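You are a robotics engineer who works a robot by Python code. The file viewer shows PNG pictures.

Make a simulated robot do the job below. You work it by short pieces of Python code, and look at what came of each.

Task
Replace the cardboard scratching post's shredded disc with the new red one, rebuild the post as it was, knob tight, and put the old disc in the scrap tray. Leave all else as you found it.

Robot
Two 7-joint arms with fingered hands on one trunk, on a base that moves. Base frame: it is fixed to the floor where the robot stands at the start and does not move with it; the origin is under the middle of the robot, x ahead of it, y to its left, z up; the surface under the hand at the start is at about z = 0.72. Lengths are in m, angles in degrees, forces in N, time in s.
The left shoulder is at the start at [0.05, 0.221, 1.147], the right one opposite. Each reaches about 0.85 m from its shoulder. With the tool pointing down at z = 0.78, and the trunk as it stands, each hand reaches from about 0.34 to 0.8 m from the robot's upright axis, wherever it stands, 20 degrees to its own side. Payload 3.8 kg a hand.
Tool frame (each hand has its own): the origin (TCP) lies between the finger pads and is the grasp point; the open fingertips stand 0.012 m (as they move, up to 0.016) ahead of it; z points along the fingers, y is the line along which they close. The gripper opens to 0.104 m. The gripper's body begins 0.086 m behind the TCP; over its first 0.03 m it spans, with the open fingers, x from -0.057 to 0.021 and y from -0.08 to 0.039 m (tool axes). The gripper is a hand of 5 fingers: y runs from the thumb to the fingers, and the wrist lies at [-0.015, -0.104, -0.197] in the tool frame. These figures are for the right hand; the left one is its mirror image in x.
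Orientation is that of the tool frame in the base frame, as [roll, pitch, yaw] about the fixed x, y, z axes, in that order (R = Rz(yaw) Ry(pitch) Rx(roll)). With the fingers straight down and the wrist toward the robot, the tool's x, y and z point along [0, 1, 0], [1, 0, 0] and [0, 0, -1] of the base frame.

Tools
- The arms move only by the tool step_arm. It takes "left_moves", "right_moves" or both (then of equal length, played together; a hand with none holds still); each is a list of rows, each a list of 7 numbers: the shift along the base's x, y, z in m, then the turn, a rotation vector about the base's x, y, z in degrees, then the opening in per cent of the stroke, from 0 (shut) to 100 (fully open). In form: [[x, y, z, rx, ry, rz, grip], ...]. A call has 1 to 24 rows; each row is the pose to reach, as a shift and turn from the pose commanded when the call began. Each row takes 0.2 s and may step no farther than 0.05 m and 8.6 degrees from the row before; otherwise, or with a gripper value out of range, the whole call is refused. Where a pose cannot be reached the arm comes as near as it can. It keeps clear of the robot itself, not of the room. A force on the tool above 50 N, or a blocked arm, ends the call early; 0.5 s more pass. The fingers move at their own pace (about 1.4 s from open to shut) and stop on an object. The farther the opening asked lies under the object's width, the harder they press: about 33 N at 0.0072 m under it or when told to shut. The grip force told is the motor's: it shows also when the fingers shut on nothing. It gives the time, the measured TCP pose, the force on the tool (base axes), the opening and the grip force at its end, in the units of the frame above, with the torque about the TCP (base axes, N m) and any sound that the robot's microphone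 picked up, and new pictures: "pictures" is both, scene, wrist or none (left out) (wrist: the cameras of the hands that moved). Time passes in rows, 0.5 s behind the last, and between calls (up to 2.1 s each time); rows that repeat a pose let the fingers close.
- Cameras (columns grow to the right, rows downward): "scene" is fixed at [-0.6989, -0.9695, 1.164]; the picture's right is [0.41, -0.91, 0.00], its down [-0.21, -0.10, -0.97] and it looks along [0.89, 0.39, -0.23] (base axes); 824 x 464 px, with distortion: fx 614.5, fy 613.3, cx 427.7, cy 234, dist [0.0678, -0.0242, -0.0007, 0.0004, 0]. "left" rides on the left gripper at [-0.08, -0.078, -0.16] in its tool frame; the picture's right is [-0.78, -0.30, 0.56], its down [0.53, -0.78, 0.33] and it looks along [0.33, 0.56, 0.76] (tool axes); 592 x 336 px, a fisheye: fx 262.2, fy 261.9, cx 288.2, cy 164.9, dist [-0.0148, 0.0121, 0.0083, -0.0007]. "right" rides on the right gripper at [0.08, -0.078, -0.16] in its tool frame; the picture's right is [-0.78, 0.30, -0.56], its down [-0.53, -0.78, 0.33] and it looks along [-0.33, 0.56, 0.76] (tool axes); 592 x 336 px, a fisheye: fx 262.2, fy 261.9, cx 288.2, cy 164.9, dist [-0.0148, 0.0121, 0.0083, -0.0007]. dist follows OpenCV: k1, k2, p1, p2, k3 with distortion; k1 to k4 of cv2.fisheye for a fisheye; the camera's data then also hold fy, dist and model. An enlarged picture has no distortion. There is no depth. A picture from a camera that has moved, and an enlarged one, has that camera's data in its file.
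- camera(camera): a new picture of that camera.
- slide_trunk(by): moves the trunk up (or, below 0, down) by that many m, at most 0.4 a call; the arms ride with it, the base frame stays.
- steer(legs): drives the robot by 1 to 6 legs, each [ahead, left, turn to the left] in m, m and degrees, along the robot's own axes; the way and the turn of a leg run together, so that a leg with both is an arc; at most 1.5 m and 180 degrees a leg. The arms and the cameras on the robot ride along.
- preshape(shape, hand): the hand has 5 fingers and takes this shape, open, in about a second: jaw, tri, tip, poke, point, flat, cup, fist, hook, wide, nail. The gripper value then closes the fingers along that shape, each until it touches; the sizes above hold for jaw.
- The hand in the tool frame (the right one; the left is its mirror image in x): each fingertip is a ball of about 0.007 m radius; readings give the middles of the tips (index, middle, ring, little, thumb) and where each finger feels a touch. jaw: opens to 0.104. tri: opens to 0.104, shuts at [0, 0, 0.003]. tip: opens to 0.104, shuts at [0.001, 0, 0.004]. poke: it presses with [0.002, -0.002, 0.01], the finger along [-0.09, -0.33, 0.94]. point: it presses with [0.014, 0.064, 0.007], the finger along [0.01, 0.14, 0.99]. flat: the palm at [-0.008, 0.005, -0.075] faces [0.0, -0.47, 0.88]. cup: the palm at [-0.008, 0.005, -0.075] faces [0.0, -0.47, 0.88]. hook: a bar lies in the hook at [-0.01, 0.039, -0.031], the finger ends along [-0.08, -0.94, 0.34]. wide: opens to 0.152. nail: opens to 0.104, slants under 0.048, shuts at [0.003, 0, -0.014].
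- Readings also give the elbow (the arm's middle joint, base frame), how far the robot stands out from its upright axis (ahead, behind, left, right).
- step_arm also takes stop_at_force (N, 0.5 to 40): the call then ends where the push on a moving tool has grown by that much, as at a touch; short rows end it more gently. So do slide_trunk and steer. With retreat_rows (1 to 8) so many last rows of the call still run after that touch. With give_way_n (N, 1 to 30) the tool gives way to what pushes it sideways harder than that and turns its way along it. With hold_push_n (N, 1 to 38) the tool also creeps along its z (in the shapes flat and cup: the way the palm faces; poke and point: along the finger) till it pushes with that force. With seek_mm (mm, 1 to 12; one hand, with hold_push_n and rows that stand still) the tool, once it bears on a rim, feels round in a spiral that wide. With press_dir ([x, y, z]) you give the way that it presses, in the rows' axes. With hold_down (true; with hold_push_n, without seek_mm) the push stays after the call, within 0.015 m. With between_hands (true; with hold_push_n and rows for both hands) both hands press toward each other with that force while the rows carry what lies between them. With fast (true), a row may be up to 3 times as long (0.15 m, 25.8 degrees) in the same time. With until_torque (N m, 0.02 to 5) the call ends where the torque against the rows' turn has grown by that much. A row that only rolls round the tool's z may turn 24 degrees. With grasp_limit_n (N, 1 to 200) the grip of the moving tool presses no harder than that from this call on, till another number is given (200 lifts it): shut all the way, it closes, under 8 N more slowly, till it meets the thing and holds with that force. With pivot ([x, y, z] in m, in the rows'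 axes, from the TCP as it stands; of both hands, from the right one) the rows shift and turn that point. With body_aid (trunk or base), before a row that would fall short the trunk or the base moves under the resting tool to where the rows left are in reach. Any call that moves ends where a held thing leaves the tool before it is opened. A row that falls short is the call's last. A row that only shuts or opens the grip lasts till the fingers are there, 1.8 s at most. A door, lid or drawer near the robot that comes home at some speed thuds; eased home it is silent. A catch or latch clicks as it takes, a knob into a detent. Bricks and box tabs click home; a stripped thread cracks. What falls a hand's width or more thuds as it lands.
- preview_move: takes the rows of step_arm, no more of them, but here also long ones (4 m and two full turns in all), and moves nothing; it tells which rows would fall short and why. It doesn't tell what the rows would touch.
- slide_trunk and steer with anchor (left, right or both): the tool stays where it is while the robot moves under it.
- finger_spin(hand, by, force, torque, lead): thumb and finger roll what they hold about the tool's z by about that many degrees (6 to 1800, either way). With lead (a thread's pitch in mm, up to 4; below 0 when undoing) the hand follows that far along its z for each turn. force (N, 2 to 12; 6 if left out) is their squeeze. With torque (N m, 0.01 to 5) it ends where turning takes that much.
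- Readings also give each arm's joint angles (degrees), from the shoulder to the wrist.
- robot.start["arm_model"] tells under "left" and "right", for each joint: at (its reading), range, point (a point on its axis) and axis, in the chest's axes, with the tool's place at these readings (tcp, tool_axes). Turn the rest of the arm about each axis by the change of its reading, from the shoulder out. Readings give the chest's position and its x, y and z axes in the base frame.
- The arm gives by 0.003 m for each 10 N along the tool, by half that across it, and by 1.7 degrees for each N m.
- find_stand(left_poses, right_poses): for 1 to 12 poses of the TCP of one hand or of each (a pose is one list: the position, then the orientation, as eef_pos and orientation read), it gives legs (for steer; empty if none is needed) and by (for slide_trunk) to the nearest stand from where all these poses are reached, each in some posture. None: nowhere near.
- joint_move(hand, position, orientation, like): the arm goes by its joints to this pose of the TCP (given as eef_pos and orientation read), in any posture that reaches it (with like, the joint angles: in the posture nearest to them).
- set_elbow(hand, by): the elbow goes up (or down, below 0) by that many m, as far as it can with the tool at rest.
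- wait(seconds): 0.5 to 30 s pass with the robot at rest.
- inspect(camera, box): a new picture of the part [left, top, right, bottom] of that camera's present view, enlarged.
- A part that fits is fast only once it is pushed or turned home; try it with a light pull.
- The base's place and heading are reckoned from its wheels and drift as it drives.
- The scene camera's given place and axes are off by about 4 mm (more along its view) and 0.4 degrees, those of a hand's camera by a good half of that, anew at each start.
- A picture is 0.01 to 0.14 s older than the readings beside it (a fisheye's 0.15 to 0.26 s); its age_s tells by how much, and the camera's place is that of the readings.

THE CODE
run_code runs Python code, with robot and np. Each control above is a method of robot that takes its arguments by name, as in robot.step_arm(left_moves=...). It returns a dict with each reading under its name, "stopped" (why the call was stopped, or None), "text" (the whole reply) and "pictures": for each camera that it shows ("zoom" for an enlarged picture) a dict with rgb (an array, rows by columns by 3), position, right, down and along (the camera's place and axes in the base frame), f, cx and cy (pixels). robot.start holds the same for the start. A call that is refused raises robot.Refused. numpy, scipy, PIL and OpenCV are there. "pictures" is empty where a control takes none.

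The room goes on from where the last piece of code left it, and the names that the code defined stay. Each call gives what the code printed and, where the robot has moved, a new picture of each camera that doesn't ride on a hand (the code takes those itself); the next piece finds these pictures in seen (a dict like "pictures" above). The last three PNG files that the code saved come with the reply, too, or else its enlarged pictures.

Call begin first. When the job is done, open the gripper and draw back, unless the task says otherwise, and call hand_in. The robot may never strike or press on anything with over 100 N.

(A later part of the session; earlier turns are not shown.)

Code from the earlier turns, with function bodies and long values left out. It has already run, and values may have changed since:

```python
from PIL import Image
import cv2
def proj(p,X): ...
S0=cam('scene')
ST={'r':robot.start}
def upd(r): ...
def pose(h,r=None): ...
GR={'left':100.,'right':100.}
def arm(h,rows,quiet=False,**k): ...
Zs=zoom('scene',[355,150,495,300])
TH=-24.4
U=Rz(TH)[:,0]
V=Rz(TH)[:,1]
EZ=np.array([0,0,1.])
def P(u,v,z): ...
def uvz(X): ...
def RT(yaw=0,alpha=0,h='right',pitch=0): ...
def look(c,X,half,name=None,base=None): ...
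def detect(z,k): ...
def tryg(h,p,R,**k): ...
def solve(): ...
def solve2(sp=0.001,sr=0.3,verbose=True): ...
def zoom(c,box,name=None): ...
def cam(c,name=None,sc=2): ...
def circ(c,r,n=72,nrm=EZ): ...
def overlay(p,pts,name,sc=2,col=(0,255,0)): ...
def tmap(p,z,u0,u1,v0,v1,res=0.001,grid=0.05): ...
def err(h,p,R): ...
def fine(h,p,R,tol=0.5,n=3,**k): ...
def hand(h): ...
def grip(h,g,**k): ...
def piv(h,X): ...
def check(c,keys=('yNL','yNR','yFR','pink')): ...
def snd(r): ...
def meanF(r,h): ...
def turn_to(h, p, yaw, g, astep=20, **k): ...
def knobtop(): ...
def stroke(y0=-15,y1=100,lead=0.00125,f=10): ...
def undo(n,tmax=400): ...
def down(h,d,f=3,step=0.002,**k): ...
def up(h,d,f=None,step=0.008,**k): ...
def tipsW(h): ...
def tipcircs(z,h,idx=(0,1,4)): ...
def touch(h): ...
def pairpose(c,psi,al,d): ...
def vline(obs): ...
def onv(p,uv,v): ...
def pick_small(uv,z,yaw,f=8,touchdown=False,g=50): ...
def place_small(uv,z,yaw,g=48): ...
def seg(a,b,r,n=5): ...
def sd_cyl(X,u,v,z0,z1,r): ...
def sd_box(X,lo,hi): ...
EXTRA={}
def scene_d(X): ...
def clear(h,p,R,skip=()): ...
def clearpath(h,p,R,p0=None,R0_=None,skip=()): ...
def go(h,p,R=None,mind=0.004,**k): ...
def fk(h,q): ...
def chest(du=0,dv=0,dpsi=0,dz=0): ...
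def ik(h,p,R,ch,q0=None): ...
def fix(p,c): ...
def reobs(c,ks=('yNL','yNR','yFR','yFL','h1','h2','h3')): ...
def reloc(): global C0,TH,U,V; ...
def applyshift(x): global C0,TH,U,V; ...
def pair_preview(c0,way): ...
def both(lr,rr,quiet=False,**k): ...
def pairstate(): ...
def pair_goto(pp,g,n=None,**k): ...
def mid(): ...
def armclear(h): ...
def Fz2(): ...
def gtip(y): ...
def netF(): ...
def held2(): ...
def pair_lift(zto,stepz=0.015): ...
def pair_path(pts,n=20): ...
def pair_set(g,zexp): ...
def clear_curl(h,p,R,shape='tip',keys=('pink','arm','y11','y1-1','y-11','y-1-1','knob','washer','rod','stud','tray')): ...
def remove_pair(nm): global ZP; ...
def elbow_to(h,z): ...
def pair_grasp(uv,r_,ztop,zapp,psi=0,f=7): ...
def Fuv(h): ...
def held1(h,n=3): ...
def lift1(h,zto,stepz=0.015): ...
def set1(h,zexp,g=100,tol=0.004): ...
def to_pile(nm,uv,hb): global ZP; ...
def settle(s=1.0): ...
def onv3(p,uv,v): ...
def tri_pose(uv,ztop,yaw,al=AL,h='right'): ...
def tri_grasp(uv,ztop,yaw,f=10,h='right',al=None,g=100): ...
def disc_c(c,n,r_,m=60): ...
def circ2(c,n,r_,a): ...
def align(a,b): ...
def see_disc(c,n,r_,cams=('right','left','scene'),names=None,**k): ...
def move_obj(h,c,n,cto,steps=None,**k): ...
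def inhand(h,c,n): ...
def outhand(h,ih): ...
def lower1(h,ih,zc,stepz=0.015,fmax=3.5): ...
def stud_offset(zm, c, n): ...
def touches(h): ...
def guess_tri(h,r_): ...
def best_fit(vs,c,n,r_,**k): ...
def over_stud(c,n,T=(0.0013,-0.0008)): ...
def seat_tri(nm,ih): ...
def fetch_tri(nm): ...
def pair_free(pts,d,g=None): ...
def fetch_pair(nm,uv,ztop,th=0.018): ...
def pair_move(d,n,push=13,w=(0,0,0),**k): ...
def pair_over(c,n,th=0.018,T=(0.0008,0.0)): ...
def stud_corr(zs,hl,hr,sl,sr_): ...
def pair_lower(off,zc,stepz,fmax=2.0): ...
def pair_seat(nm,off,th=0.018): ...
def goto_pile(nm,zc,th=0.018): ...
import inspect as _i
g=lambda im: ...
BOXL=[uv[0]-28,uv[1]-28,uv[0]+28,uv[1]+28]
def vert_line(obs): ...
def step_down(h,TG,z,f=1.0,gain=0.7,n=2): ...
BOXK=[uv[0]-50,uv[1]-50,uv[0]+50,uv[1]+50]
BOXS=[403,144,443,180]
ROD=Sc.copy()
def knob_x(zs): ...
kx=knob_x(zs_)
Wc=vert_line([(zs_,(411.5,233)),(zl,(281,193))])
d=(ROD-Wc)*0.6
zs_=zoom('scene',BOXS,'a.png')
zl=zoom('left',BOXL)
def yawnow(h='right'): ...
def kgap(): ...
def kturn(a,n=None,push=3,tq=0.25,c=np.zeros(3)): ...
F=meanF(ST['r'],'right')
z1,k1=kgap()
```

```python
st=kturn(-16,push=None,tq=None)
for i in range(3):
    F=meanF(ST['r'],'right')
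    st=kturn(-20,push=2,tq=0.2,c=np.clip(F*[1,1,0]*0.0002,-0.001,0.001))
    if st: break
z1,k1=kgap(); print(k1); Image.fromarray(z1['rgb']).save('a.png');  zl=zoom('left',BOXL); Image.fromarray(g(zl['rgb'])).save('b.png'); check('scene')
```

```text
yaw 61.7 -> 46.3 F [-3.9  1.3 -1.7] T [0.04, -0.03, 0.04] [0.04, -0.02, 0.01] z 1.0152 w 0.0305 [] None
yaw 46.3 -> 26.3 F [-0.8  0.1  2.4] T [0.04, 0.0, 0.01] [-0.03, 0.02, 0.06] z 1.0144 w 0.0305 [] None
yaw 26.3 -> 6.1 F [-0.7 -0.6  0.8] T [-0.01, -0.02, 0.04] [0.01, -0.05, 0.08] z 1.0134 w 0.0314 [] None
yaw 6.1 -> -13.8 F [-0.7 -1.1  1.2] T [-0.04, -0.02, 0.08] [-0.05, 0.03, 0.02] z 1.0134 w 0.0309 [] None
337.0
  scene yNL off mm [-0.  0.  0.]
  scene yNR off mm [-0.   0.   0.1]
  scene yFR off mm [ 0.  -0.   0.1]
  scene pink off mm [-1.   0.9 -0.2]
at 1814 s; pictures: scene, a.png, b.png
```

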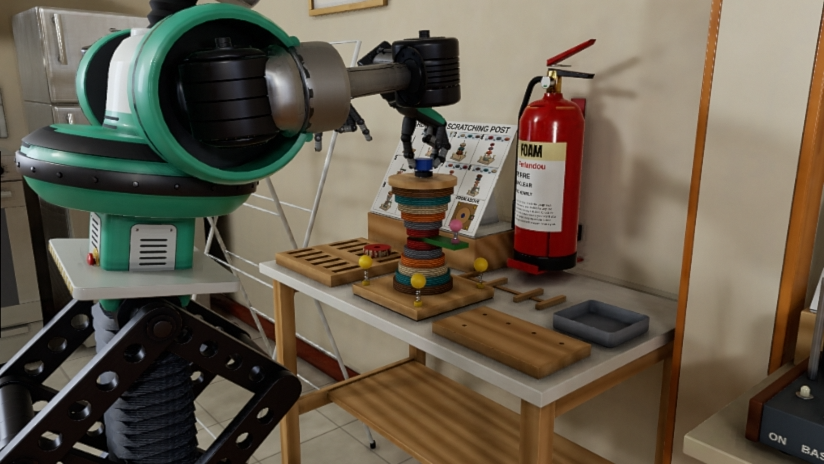

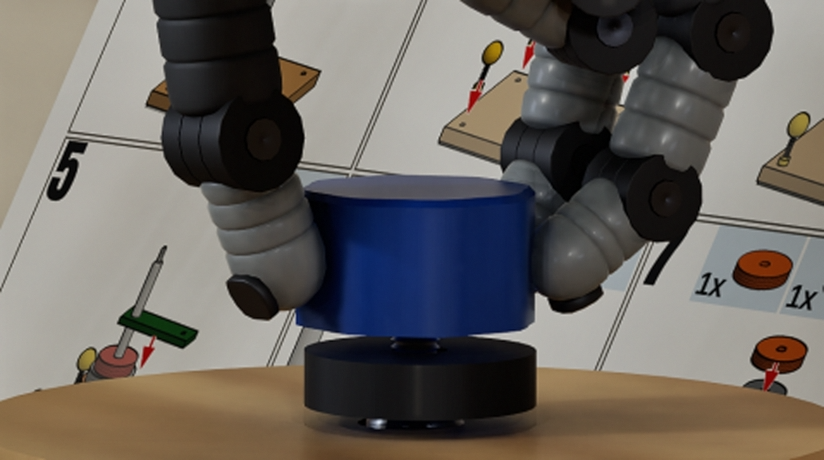

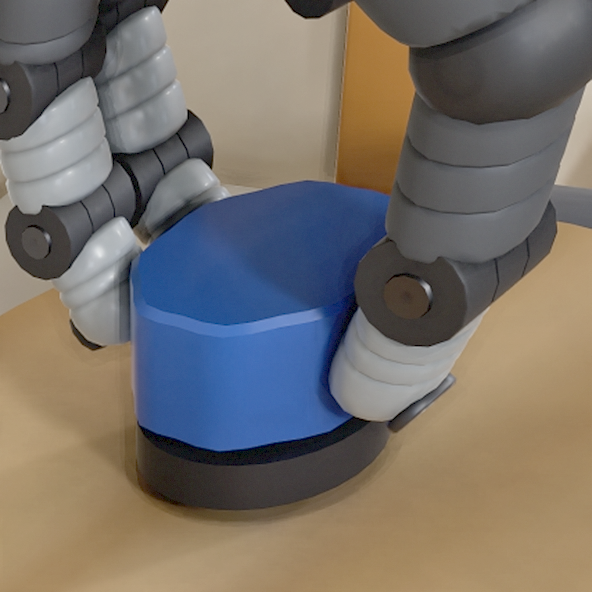

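```python
TT={'turned':60.0}
def tstroke(a=90,f=10,tq=0.2):
    F=meanF(ST['r'],'right'); c=np.clip(F*0.00015,-0.0008,0.0008)
    grip('right',52,quiet=True)
    n=int(np.ceil(a/18)); r=arm('right',[list(c*(i+1)/n)+[0,0,a*(i+1)/n,52] for i in range(n)],quiet=True)
    if r['stopped']: return 'back'
    settle(0.5); p=pose('right')[0]; e=ROD-p; e[2]=(1.0144-TT['turned']/360*0.00125)-p[2]
    if np.linalg.norm(e)>0.002: print('recentre',np.round(e*1000,1)); arm('right',[list(e*0.6)+[0,0,0,52]],quiet=True)
    grip('right',0,grasp_limit_n=f,quiet=True); r=settle(0.5); y0=yawnow(); F=meanF(r,'right'); c=np.clip(F*[1,1,0]*0.0002,-0.001,0.001)
    n=int(np.ceil(a/9)); dz=0.00125*a/360
    r=arm('right',[list(c*min(1,(i+1)/3)-EZ*dz*(i+1)/n)+[0,0,-a*(i+1)/n,0] for i in range(n)],quiet=True,until_torque=tq); st=r['stopped']; s=snd(r); T=r['right_torque'][2]
    r=settle(0.5); y1=yawnow(); TT['turned']+=y0-y1; z1,k1=kgap(); TT['z']=z1
    print(round(TT['turned']),'yaw',round(y0),round(y1),'F0',np.round(F,1),'F',np.round(Fuv('right'),1),'T',T,r['right_torque'][2],'w',r['right_grip_width'],'px',k1,s)
    return st
for i in range(5):
    st=tstroke()
    if st: break
Image.fromarray(TT['z']['rgb']).save('a.png'); check('scene')
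```

```text
recentre [0.6 1.2 1.6]
150 yaw 76 -14 F0 [-0.4  0.3  0.1] F [-0.3 -2.6 -0.1] T 0.04 0.05 w 0.0326 px 338.0 []
240 yaw 76 -14 F0 [ 0.2 -0.2  0.2] F [ 0.5 -1.9  0.4] T 0.01 0.01 w 0.0312 px 340.0 []
330 yaw 76 -14 F0 [-0.2 -0.4 -0.5] F [-1.9 -0.8  0.7] T 0.04 0.02 w 0.0315 px 343.0 []
recentre [0.  2.8 1.1]
420 yaw 76 -14 F0 [ 0.  -0.4  0.4] F [ 1.6 -3.  -0.3] T 0.04 0.07 w 0.032 px 357.0 []
510 yaw 76 -14 F0 [-0.6 -0.1 -0. ] F [ 1.8 -1.7  1. ] T 0.03 0.03 w 0.0308 px 356.0 []
  scene yNL off mm [-0.1  0.1  0.1]
  scene yNR off mm [-0.   0.1  0.1]
  scene yFR off mm [0.  0.  0.1]
  scene pink off mm [-1.   1.  -0.1]
at 1868 s; pictures: scene, a.png
```

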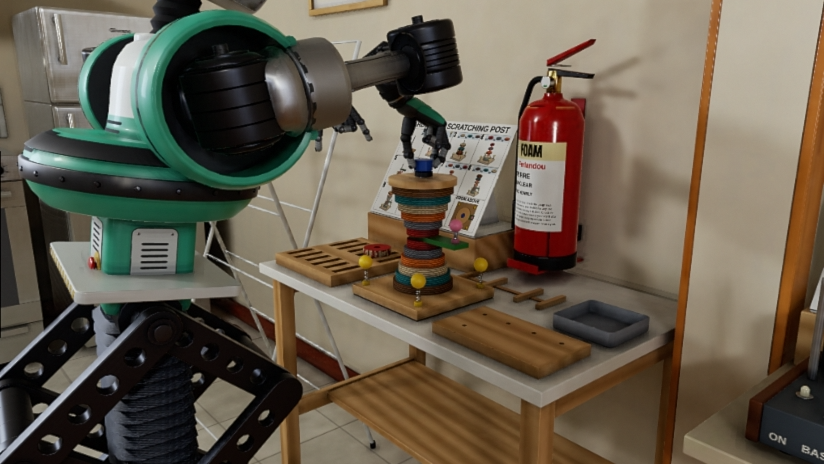

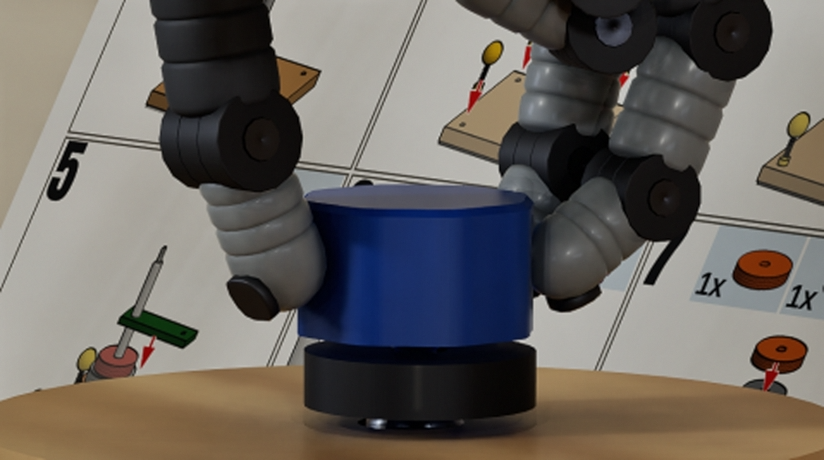

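```python
print(ST['r']['right_joint angles'],uvz(ST['r']['right_elbow']),uvz(pose('right')[0]),uvz(pose('left')[0]))
for i in range(6):
    st=tstroke()
    if st: break
print(ST['r']['right_joint angles'],uvz(ST['r']['right_elbow']),uvz(pose('right')[0]),uvz(pose('left')[0]))
Image.fromarray(TT['z']['rgb']).save('a.png'); check('scene')
```

```text
[110.3, -2.3, -93.3, 73.5, 65.6, -86.3, 85.2] [-0.245  -0.2896  1.2078] [ 0.0008 -0.002   1.0125] [-0.0418  0.2322  1.0405]
600 yaw 76 -14 F0 [0.8 0.9 0.2] F [ 0.7 -2.1  0.8] T 0.02 0.01 w 0.0285 px 352.0 []
690 yaw 76 -14 F0 [-0.2 -0.8  0.4] F [ 0.4 -2.1 -0.4] T 0.05 0.02 w 0.0317 px 351.0 []
780 yaw 76 -14 F0 [-0.4 -0.2 -0.2] F [-1.1 -0.1  0.9] T 0.04 0.01 w 0.031 px 352.0 []
870 yaw 76 -14 F0 [ 0.1 -0.   0.3] F [-0.9 -1.   0.2] T 0.04 0.05 w 0.0345 px 354.0 []
959 yaw 76 -14 F0 [0.3 0.3 0.1] F [0.  1.  0.2] T 0.07 0.09 w 0.0333 px 356.0 []
recentre [ 1.3  2.2 -1.1]
1050 yaw 76 -14 F0 [-0.2  1.  -0. ] F [ 0.4 -2.9 -0.2] T 0.07 0.04 w 0.0315 px 358.0 []
[109.9, -2.2, -93.2, 73.8, 65.0, -86.1, 85.5] [-0.2448 -0.2889  1.2024] [ 0.001  -0.001   1.0109] [-0.0409  0.2312  1.0386]
  scene yNL off mm [-0.1  0.1  0.1]
  scene yNR off mm [-0.1  0.1  0.1]
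  scene yFR off mm [-0.  0.  0.]
  scene pink off mm [-1.1  1.  -0.1]
at 1930 s; pictures: scene, a.png
```

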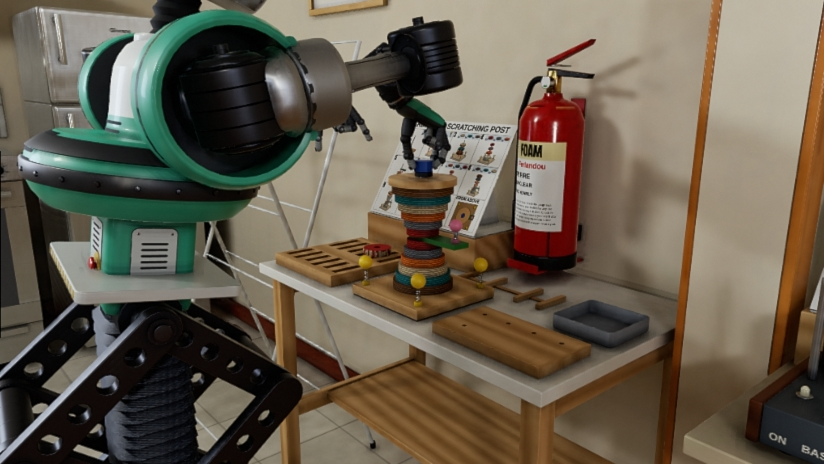

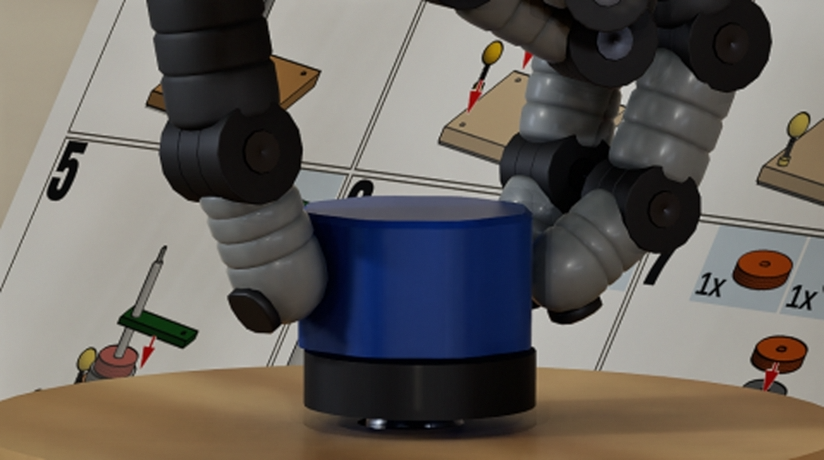

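```python
for i in range(5):
    st=tstroke()
    if st or ST['r']['right_torque'][2]>0.14: break
Image.fromarray(TT['z']['rgb']).save('a.png'); check('scene')
```

```text
1140 yaw 76 -14 F0 [0.9 0.5 0. ] F [ 0.9 -2.3  0. ] T 0.04 0.06 w 0.0312 px 359.0 []
1229 yaw 76 -14 F0 [0.4 0.9 0.3] F [ 0.9 -2.5  0.2] T 0.06 0.03 w 0.0324 px 361.0 []
1319 yaw 76 -14 F0 [-0.5  0.1 -0.2] F [ 0.6 -2.5 -0. ] T 0.05 0.03 w 0.0324 px 363.0 []
1409 yaw 76 -14 F0 [-0.6  0.7  0.1] F [-1.1 -2.2  0. ] T 0.16 0.18 w 0.0315 px 364.0 []
  scene yNL off mm [-0.1  0.1  0.1]
  scene yNR off mm [-0.1  0.1  0.1]
  scene yFR off mm [-0.   0.1  0.1]
  scene pink off mm [-1.1  1.  -0.1]
at 1973 s; pictures: scene, a.png
```

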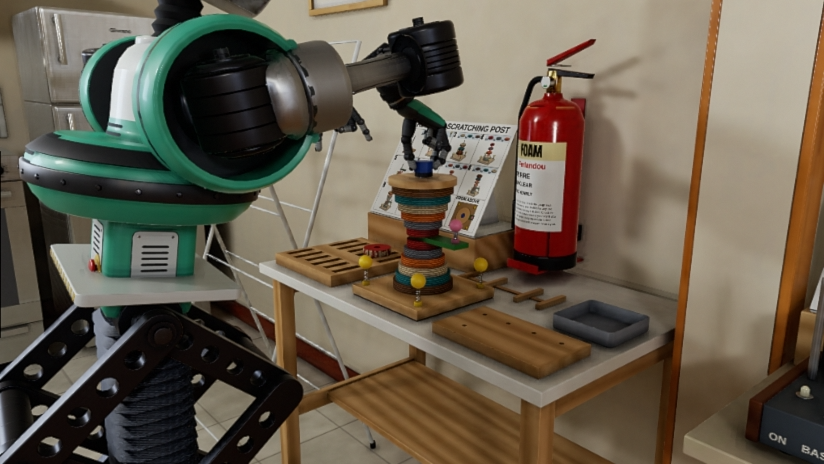

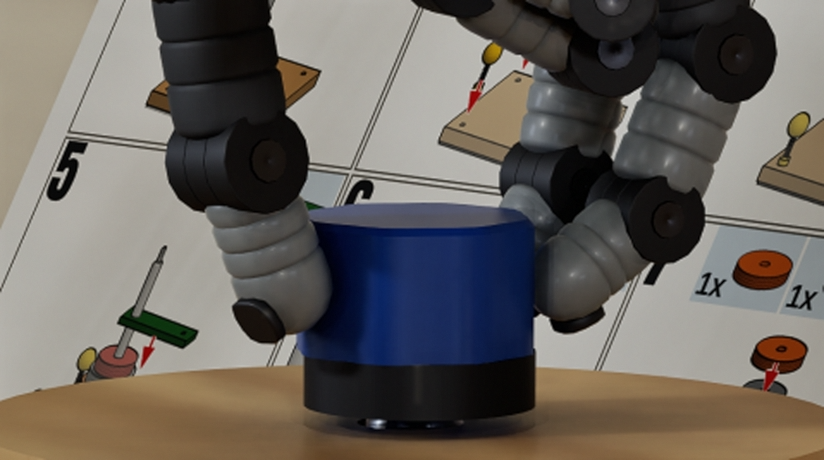

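```python
grip('right',52,quiet=True)
r=arm('right',[[0,0,0.0005*(i+1)/5,0,0,18*(i+1),52] for i in range(5)],quiet=True); settle(0.5); print(uvz(pose('right')[0]),yawnow())
grip('right',0,grasp_limit_n=25,quiet=True); settle(0.8); print(Fuv('right'),touch('right'),ST['r']['right_finger_force'])
zk0=zoom('right',BOXK)
def meanT(n=4):
    return np.mean([settle(0.5)['right_torque'][2] for i in range(n)])
LOG=[]
def tight_step(a=15):
    F=meanF(ST['r'],'right'); c=np.clip(F*[1,1,0]*0.00015,-0.0007,0.0007); y0=yawnow(); n=max(2,int(a/4))
    r=arm('right',[list(c*(i+1)/n)+[0,0,-a*(i+1)/n,0] for i in range(n)],quiet=True,until_torque=0.35); s=snd(r); T0=r['right_torque'][2]; T=meanT(3)
    TT['turned']+=y0-yawnow(); LOG.append((TT['turned'],T)); print(round(TT['turned']),round(yawnow(),1),'T',T0,round(T,3),np.round(Fuv('right'),1),s,touch('right')); return T
for i in range(5):
    T=tight_step(15)
    if T>0.47: break
check('scene'); zk1=zoom('right',BOXK); Image.fromarray(np.hstack([g(zk0['rgb']),g(zk1['rgb'])])).save('a.png')
```

```text
[-0.0004 -0.0005  1.0112] 76.2262583407379
[ 0.0444 -1.0891 -0.3   ] right_touch: [[0.0082, 0.0185, 0.0036], [-0.0057, 0.018, 0.0039], -, -, [0.0002, -0.02, 0.0031]] 24.9
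1424 61.6 T 0.2 0.24 [-0.1  0.3 -0.4] [] right_touch: [[0.0074, 0.0177, 0.0042], [-0.0072, 0.0178, 0.0038], -, -, [-0.0009, -0.0203, 0.0034]]
1439 46.9 T 0.37 0.367 [-0.9  0.   0.3] [] right_touch: [[0.0077, 0.0178, 0.0044], [-0.0073, 0.0182, 0.0042], -, -, [-0.0006, -0.0206, 0.0037]]
1454 31.9 T 0.48 0.453 [0.  0.3 1.5] [] right_touch: [[0.0085, 0.0172, 0.0047], [-0.0064, 0.0179, 0.0048], -, -, [0.0, -0.0199, 0.0033]]
1468 17.1 T 0.6 0.55 [-0.6  0.6 -0.3] [] right_touch: [[0.0079, 0.0167, 0.0041], [-0.0071, 0.0177, 0.0043], -, -, [0.0002, -0.02, 0.0023]]
  scene yNL off mm [-0.1  0.1  0.1]
  scene yNR off mm [-0.1  0.1  0.1]
  scene yFR off mm [-0.   0.1  0. ]
  scene pink off mm [-1.1  1.  -0.1]
at 1995 s; pictures: scene, a.png
```

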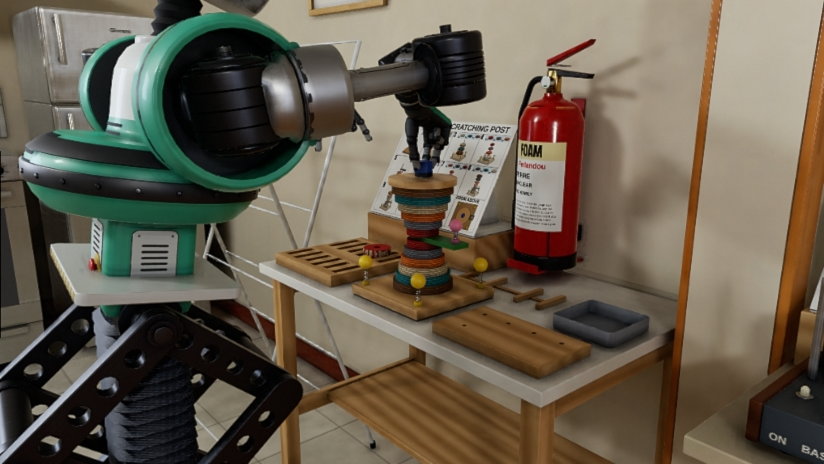

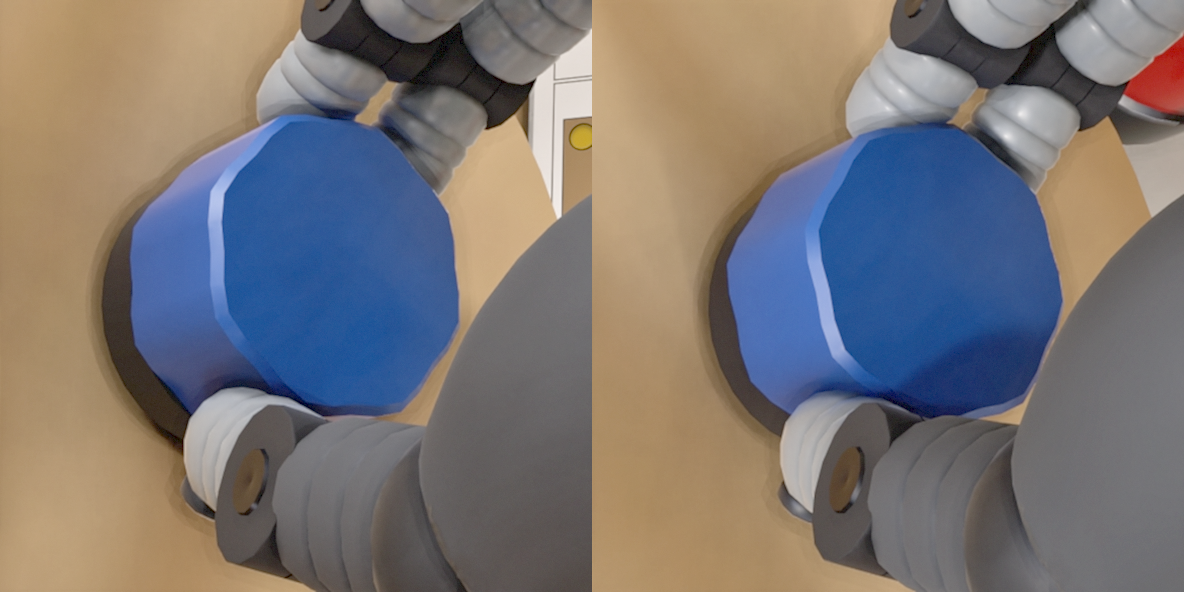

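```python
arm('right',[[0,0,0,0,0,3,0],[0,0,0,0,0,6,0]],quiet=True); settle(0.5); print(ST['r']['right_torque'])
grip('right',55,quiet=True); up('right',0.035,quiet=True); settle(0.8)
zr=look('right',P(0,0,1.018),45); 
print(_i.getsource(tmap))
def topmap(p,z,half=0.03,n=500):
    a=np.linspace(half,-half,n); uu,vv=np.meshgrid(a,a,indexing='ij')
    X=P(0,0,z)+uu.reshape(-1,1)*U+vv.reshape(-1,1)*V; uv=proj(p,X).astype(np.float32).reshape(n,n,2)
    return cv2.remap(np.ascontiguousarray(p['rgb']),uv[...,0],uv[...,1],cv2.INTER_LINEAR)
Image.fromarray(g(topmap(zr,1.018))).save('a.png')
zs_=zoom('scene',BOXS,'b.png')
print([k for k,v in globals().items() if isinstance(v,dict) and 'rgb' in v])
```

```text
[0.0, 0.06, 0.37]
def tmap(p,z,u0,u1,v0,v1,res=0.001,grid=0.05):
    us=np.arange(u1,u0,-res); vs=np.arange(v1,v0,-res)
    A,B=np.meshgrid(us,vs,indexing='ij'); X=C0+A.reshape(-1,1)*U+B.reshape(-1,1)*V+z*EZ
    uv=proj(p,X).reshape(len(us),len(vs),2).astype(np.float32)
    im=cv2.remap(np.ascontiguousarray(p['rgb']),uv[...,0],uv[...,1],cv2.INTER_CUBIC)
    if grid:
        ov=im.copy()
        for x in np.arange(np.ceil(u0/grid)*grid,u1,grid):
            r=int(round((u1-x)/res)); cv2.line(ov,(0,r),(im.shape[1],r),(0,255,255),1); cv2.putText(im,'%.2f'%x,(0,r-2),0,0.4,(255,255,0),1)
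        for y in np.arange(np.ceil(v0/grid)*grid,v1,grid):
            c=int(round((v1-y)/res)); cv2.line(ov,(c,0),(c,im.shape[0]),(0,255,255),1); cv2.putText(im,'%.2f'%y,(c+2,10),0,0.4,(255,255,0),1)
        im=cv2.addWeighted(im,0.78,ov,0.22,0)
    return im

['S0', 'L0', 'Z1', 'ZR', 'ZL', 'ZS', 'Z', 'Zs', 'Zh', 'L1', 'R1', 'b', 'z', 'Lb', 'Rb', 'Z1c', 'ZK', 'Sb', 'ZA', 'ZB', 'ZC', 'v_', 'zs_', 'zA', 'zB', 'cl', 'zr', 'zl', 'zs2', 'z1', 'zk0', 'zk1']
at 2004 s; pictures: scene, a.png, b.png
```

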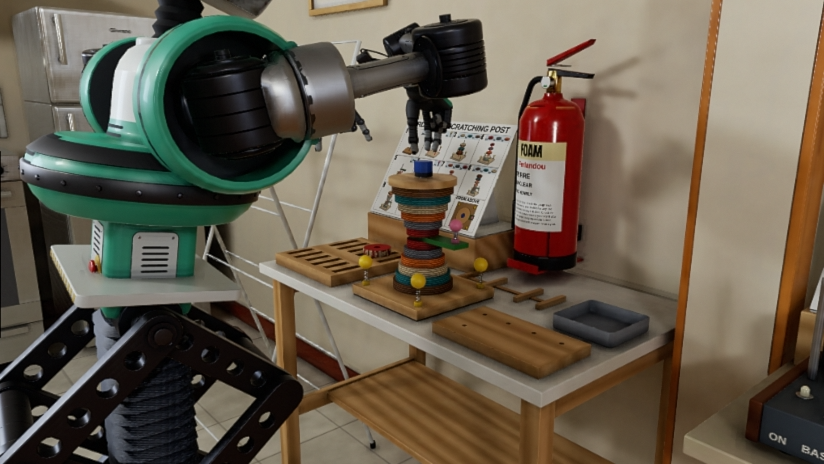

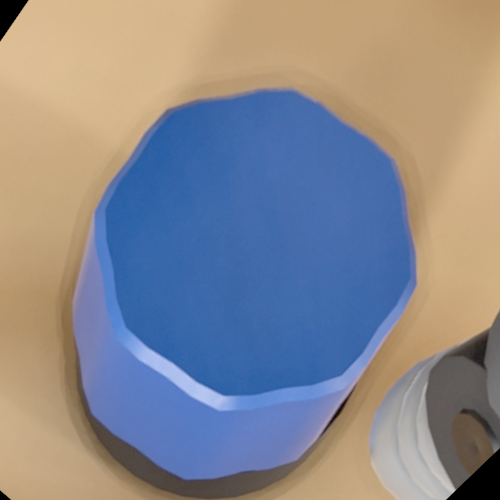

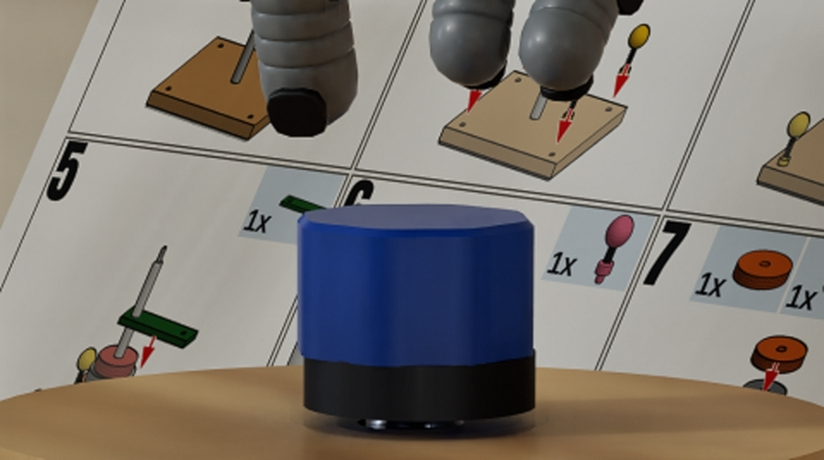

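```python
ims=[]
for k in ['S0','Z1','ZS','Z','Zs','Z1c','ZK','Sb','ZA','ZB','ZC']:
    v=globals()[k]; print(k,v['rgb'].shape,round(v['f']),np.round(v['position'],2), np.round(proj(v,P(0,0,1.0))))
    im=cv2.resize(v['rgb'],(300,200)).copy(); cv2.putText(im,k,(5,20),0,0.7,(0,255,0),2); ims.append(im)
ims.append(np.zeros_like(ims[0]))
Image.fromarray(np.vstack([np.hstack(ims[i:i+4]) for i in (0,4,8)])).save('a.png')
```

```text
S0 (464, 824, 3) 614 [-0.7  -0.97  1.16] [421. 166.]
Z1 (460, 824, 3) 1883 [-0.7  -0.97  1.16] [399.  49.]
ZS (460, 824, 3) 3135 [-0.69 -0.97  1.17] [ 856. -230.]
Z (592, 592, 3) 628 [ 0.25 -0.38  1.23] [250. 489.]
Zs (460, 824, 3) 1883 [-0.7  -0.97  1.16] [399.  49.]
Z1c (460, 824, 3) 1883 [-0.69 -0.97  1.17] [405.  60.]
ZK (460, 824, 3) 5653 [-0.69 -0.97  1.17] [410. 319.]
Sb (464, 824, 3) 614 [-0.69 -0.97  1.17] [423. 170.]
ZA (592, 592, 3) 936 [ 0.37 -0.32  1.27] [798. 438.]
ZB (592, 592, 3) 836 [ 0.35 -0.11  0.95] [470. 399.]
ZC (460, 824, 3) 3534 [-0.69 -0.97  1.17] [786. 314.]
at 2004 s; pictures: a.png
```

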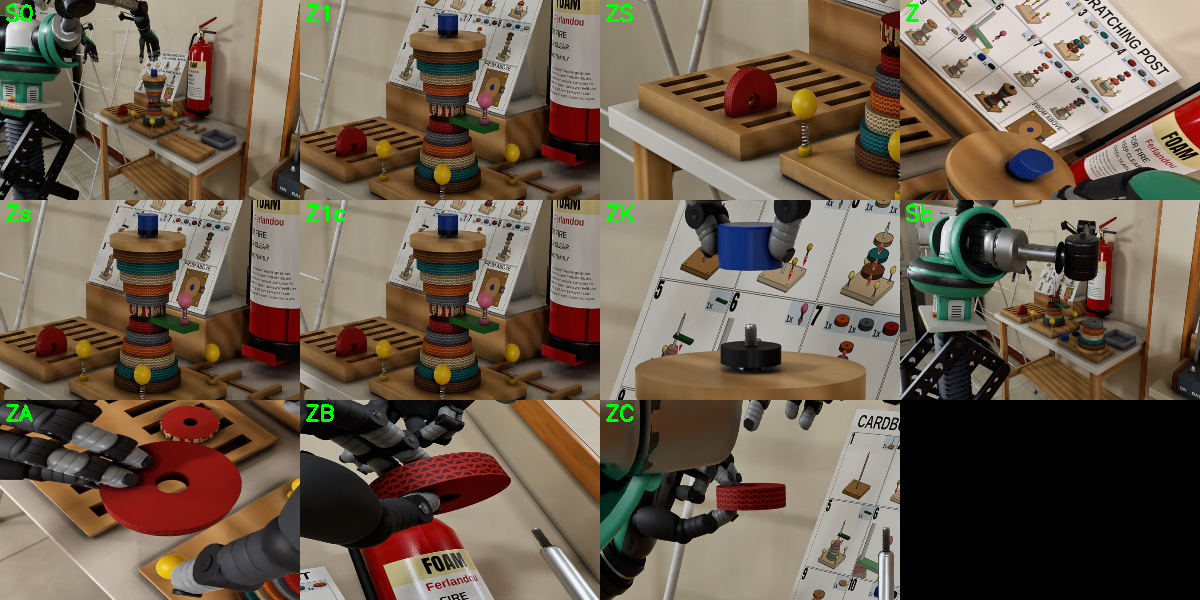

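```python
go('right',P(0.0003,0.0002,1.03),RT(57),g=55); go('right',P(0.0003,0.0002,1.0108),RT(57),step=0.006); settle(0.5); print(uvz(pose('right')[0]))
grip('right',0,grasp_limit_n=28,quiet=True); settle(0.8); print(Fuv('right'),touch('right'),ST['r']['right_finger_force'])
for a in (12,8,6,5,4):
    T=tight_step(a)
    if T>0.66: break
check('scene')
arm('right',[[0,0,0,0,0,4,0],[0,0,0,0,0,8,0],[0,0,0,0,0,12,0]],quiet=True); settle(0.5); print(ST['r']['right_torque'])
grip('right',55,quiet=True); up('right',0.035,quiet=True); settle(0.8)
zr=look('right',P(0,0,1.018),45); Image.fromarray(g(topmap(zr,1.018))).save('a.png'); zs_=zoom('scene',BOXS,'b.png')
```

```text
[-0.0001  0.0003  1.0106]
[-0.5581 -0.9234 -0.36  ] right_touch: [[0.0067, 0.0171, 0.004], [-0.0075, 0.0171, 0.0046], -, -, [0.0015, -0.0221, 0.0034]] 27.9
1480 45.7 T 0.3 0.397 [-1.1 -0.1  0.2] [] right_touch: [[0.0079, 0.0161, 0.0045], [-0.0056, 0.0168, 0.0044], -, -, [-0.0011, -0.0207, 0.0029]]
1487 38.3 T 0.63 0.6 [-2.2  0.   0.2] [] right_touch: [[0.006, 0.0165, 0.0033], [-0.0067, 0.0171, 0.004], -, -, [0.0009, -0.0212, 0.0028]]
1493 32.4 T 0.66 0.66 [-2.2  0.6  0.1] [] right_touch: [[0.0072, 0.0162, 0.0039], [-0.0059, 0.0183, 0.0036], -, -, [0.0015, -0.0205, 0.003]]
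1499 26.2 T 0.68 0.08 [12.5  9.2  3.5] [] right_touch: [-, [-0.0073, 0.0023, 0.005], -, -, -]
1503 22.0 T 0.07 0.097 [12.3  6.7  3.2] [] right_touch: [-, [-0.0069, 0.0019, 0.0043], -, -, -]
  scene yNL off mm [ 1.9 -1.1  0.8]
  scene yNR off mm [-1.5  1.2 -0.2]
  scene yFR off mm [ 2.5 -0.4  5.6]
  scene pink off mm [-3.2  3.7  2.2]
right t 2028.8 stop: stopped in row 2 (right hand): the held thing left the tool; the commanded pose is now the measured one p [0.4792, -0.4362, 1.0126] o [179.6, -0.2, 87.6] F [10.7, 0.7, -2.1] T [0.02, 0.0, 0.11] w 0.0031 ff 28.0
    right_touch: [-, [-0.0077, 0.0011, 0.0029], -, -, -] | right joints allow a turn about the tool's z of: [70.0, -80.0] | stopped in row 2 (right hand): the held thing left the tool; the commanded pose is now the measured one
[-0.01, -0.05, 0.11]
at 2035 s; pictures: scene, a.png, b.png
```

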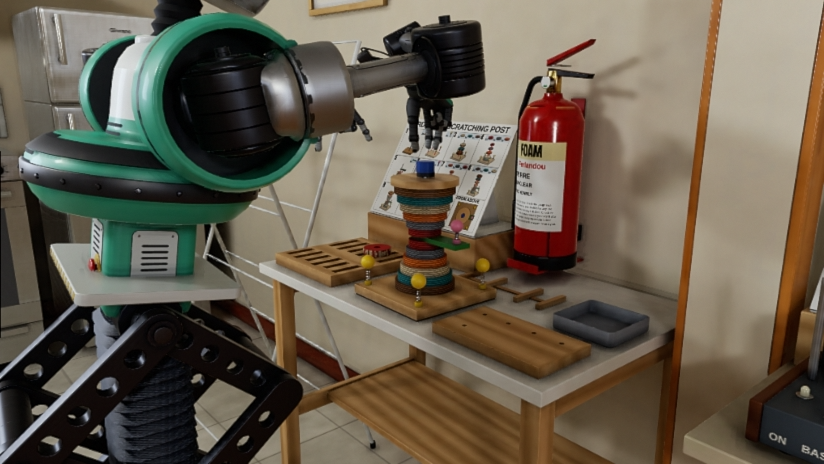

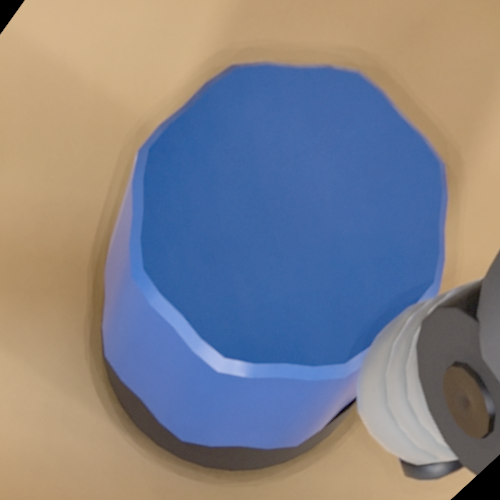

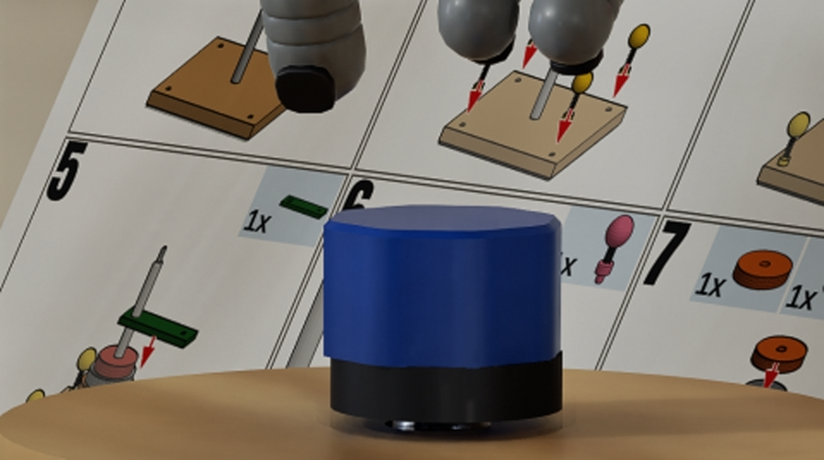

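```python
up('right',0.03,quiet=True); settle(2.0); check('scene')
v=Zs; f0=S0['f']; 
# same box as the start zoom
cuv=proj(S0,np.array(v['position'])+np.array(v['along'])); hw=412*f0/v['f']; hh=230*f0/v['f']; print(cuv,hw,hh)
zn=zoom('scene',[330,150,520,300])
Image.fromarray(np.vstack([Zs['rgb'],zn['rgb']])).save('a.png'); print(zn['f'],Zs['f'],zn['along'],Zs['along'])
```

```text
scene yNL off mm [ 4.  -2.7  0.5]
  scene yNR off mm [ 0.4 -0.5 -0.3]
  scene yFR off mm [ 2.9 -3.6 -1.2]
  scene pink off mm [ 0.5 -0.7 -0.8]
[427.7207 234.0091] 134.43105187702437 75.04646099930973
1883.3 1883.3 [ 0.887   0.4001 -0.2304] [ 0.8884  0.3943 -0.235 ]
at 2042 s; pictures: scene, a.png
```

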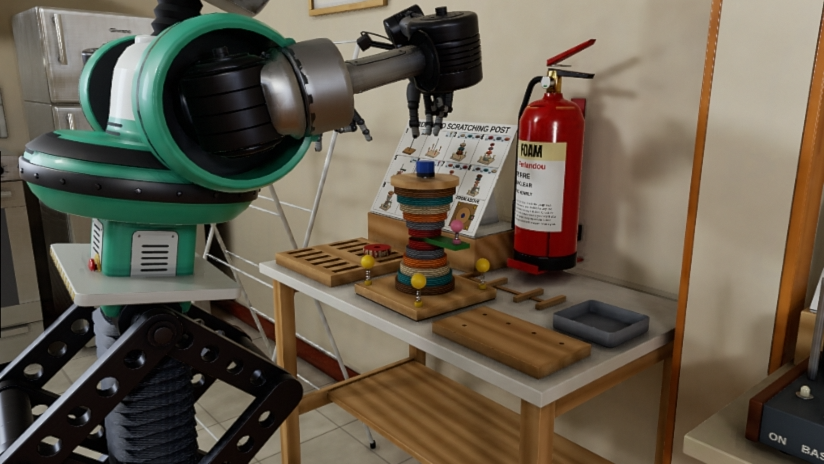

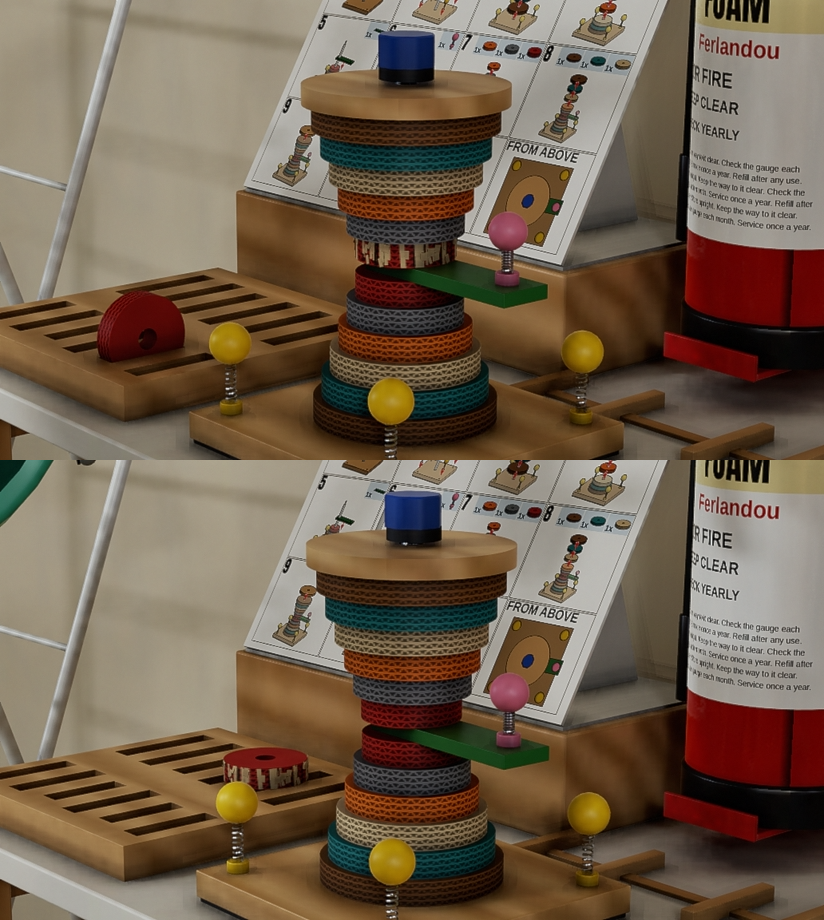

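```python
EXTRA['knobtop']=(0.003,-0.003,0.985,1.019,0.021)
go('right',P(-0.03,-0.2,1.08),RT(10),g=100); go('right',P(-0.06,-0.42,1.02),RT(5)); 
print(ST['r']['right_joint angles'],ST['r']['left_joint angles'],uvz(ST['r']['right_elbow']),uvz(ST['r']['left_elbow']),uvz(pose('left')[0]))
print([l for l in ST['r']['text'].split('\n') if 'chest' in l or 'trunk' in l])
```

```text
[101.8, 74.4, -81.8, 110.8, 78.3, -67.6, 28.1] [42.7, 99.3, -29.4, 109.0, 118.2, -46.9, -5.9] [-0.4516 -0.5827  1.1546] [-0.4603  0.4258  1.1877] [-0.0405  0.2318  1.0412]
['trunk travel left (down, up): [-0.221, 0.236]', 'chest position: [-0.064, -0.2788, 1.1508]', 'chest axes: [[0.8573, -0.4945, -0.1428], [0.4997, 0.8662, 0.0003], [0.1236, -0.0716, 0.9897]]']
at 2048 s; pictures: scene
```

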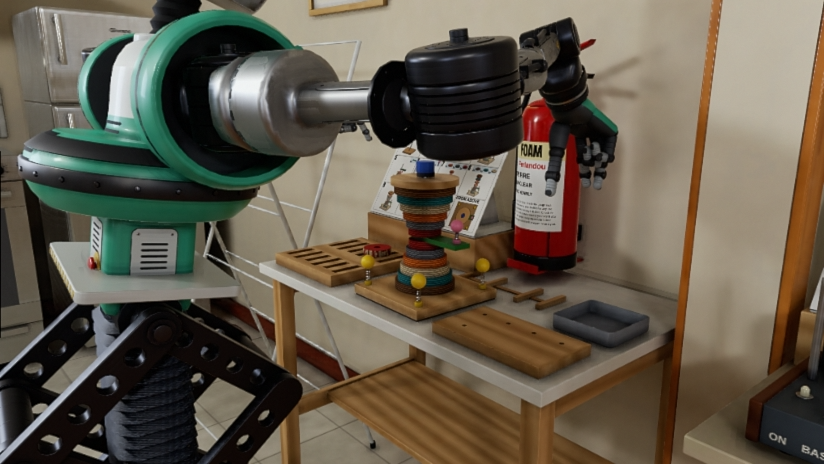

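```python
upd(robot.preshape(shape='tri',hand='left')); GR['left']=100
p,R=tri_pose((0.076,0.267),0.7685,-25,24,'left')
go('left',p+[0,0,0.16]-0.04*U,R); go('left',p+[0,0,0.05],R); settle(0.8); print(ST['r']['left_joint angles'],armclear('left'))
c,n,vs=see_disc(P(0.076,0.267,0.7595),EZ,0.035,cams=('left','scene'),names='a.png',fixn=True)
```

```text
[57.4, 47.0, -33.9, 44.8, 95.6, -68.6, -34.7] ('elbow', [-0.294, 0.323, 1.025], 'forearm axis', (0.166, 'sheet'), 'hand', (0.0372, 'sheet', 'palm'))
disc [0.0733 0.2661 0.7587] tilt u,v [0. 0.] pts 225 inl 151
at 2057 s; pictures: scene, a.png
```

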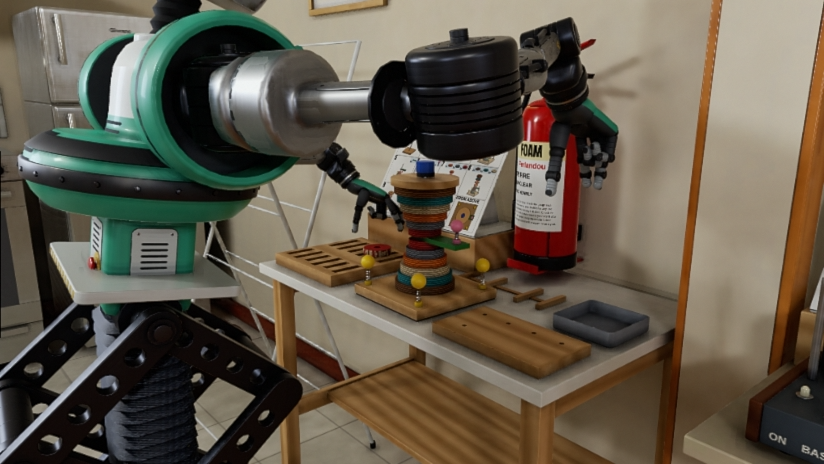

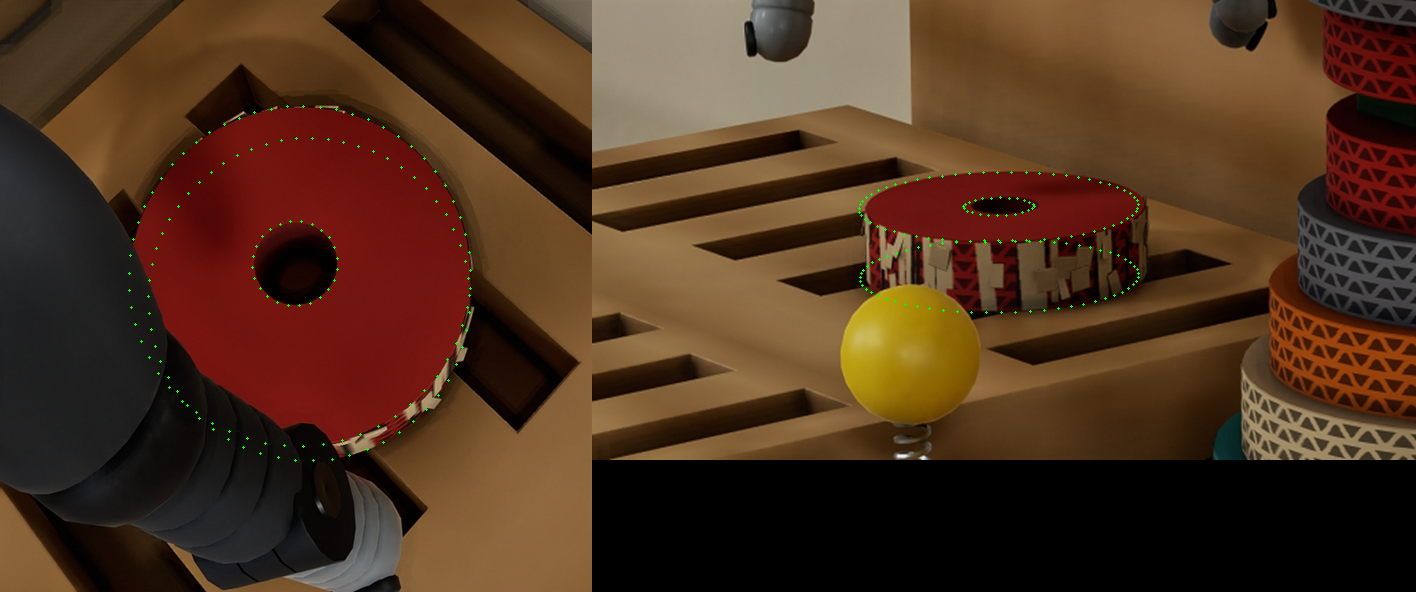

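```python
EXTRA.pop('old',None)
HO=tri_grasp((0.0745,0.2663),0.7685,-25,f=10,h='left',al=24); print(HO)
up('left',0.02,step=0.005,quiet=True); settle(2.0); print(ST['r']['left_grip_width'],touch('left'))
b=cam('left'); uv=proj(b,pose('left')[0]); BOXO=[uv[0]-70,uv[1]-70,uv[0]+70,uv[1]+70]; zA=zoom('left',BOXO,'a.png'); zoom('scene',[345,215,405,265],'b.png')
for al,yaw in ((24,-25),(24,-10),(24,0)):
    p,R=tri_pose((-0.06,-0.30),0.7595,yaw,al,'left'); print(yaw,clear('left',p,R,skip=('board',)),clear('left',p+0.1*EZ,R),clear('left',p+0.18*EZ,R))
```

```text
fine err [ 0.4 -0.8 -1.6] [-0.13  0.02  0.21]
left tcp [0.0762 0.2659 0.7634] w 0.0702 ff 10.1
 tips uvz [[0.1143, 0.2373, 0.7616], [0.1183, 0.2527, 0.7562], [0.0938, 0.3135, 0.8135], [0.0997, 0.3247, 0.8126], [0.044, 0.2797, 0.7609]]
  ['left_touch: [-, [0.0065, 0.0394, 0.0049], -, -, [-0.0001, -0.0285, 0.0034]]']
F [ 0.2 -0.1 -0.1] [-0.04, 0.03, -0.01]
0.012900000000000023
0.0701 left_touch: [-, [0.0072, 0.0387, 0.0054], -, -, [0.0001, -0.0296, 0.0037]]
-25 (0.0594, 'arm', 'wrist') (0.0951, 'pink', 'palm') (0.1291, 'cap', 'wrist')
-10 (0.078, 'arm', 'palm') (0.0974, 'pink', 'palm') (0.1272, 'pink', 'palm')
0 (0.0802, 'table', 'thumbbase') (0.0948, 'arm', 'palm') (0.1246, 'pink', 'palm')
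at 2073 s; pictures: scene, a.png, b.png
```

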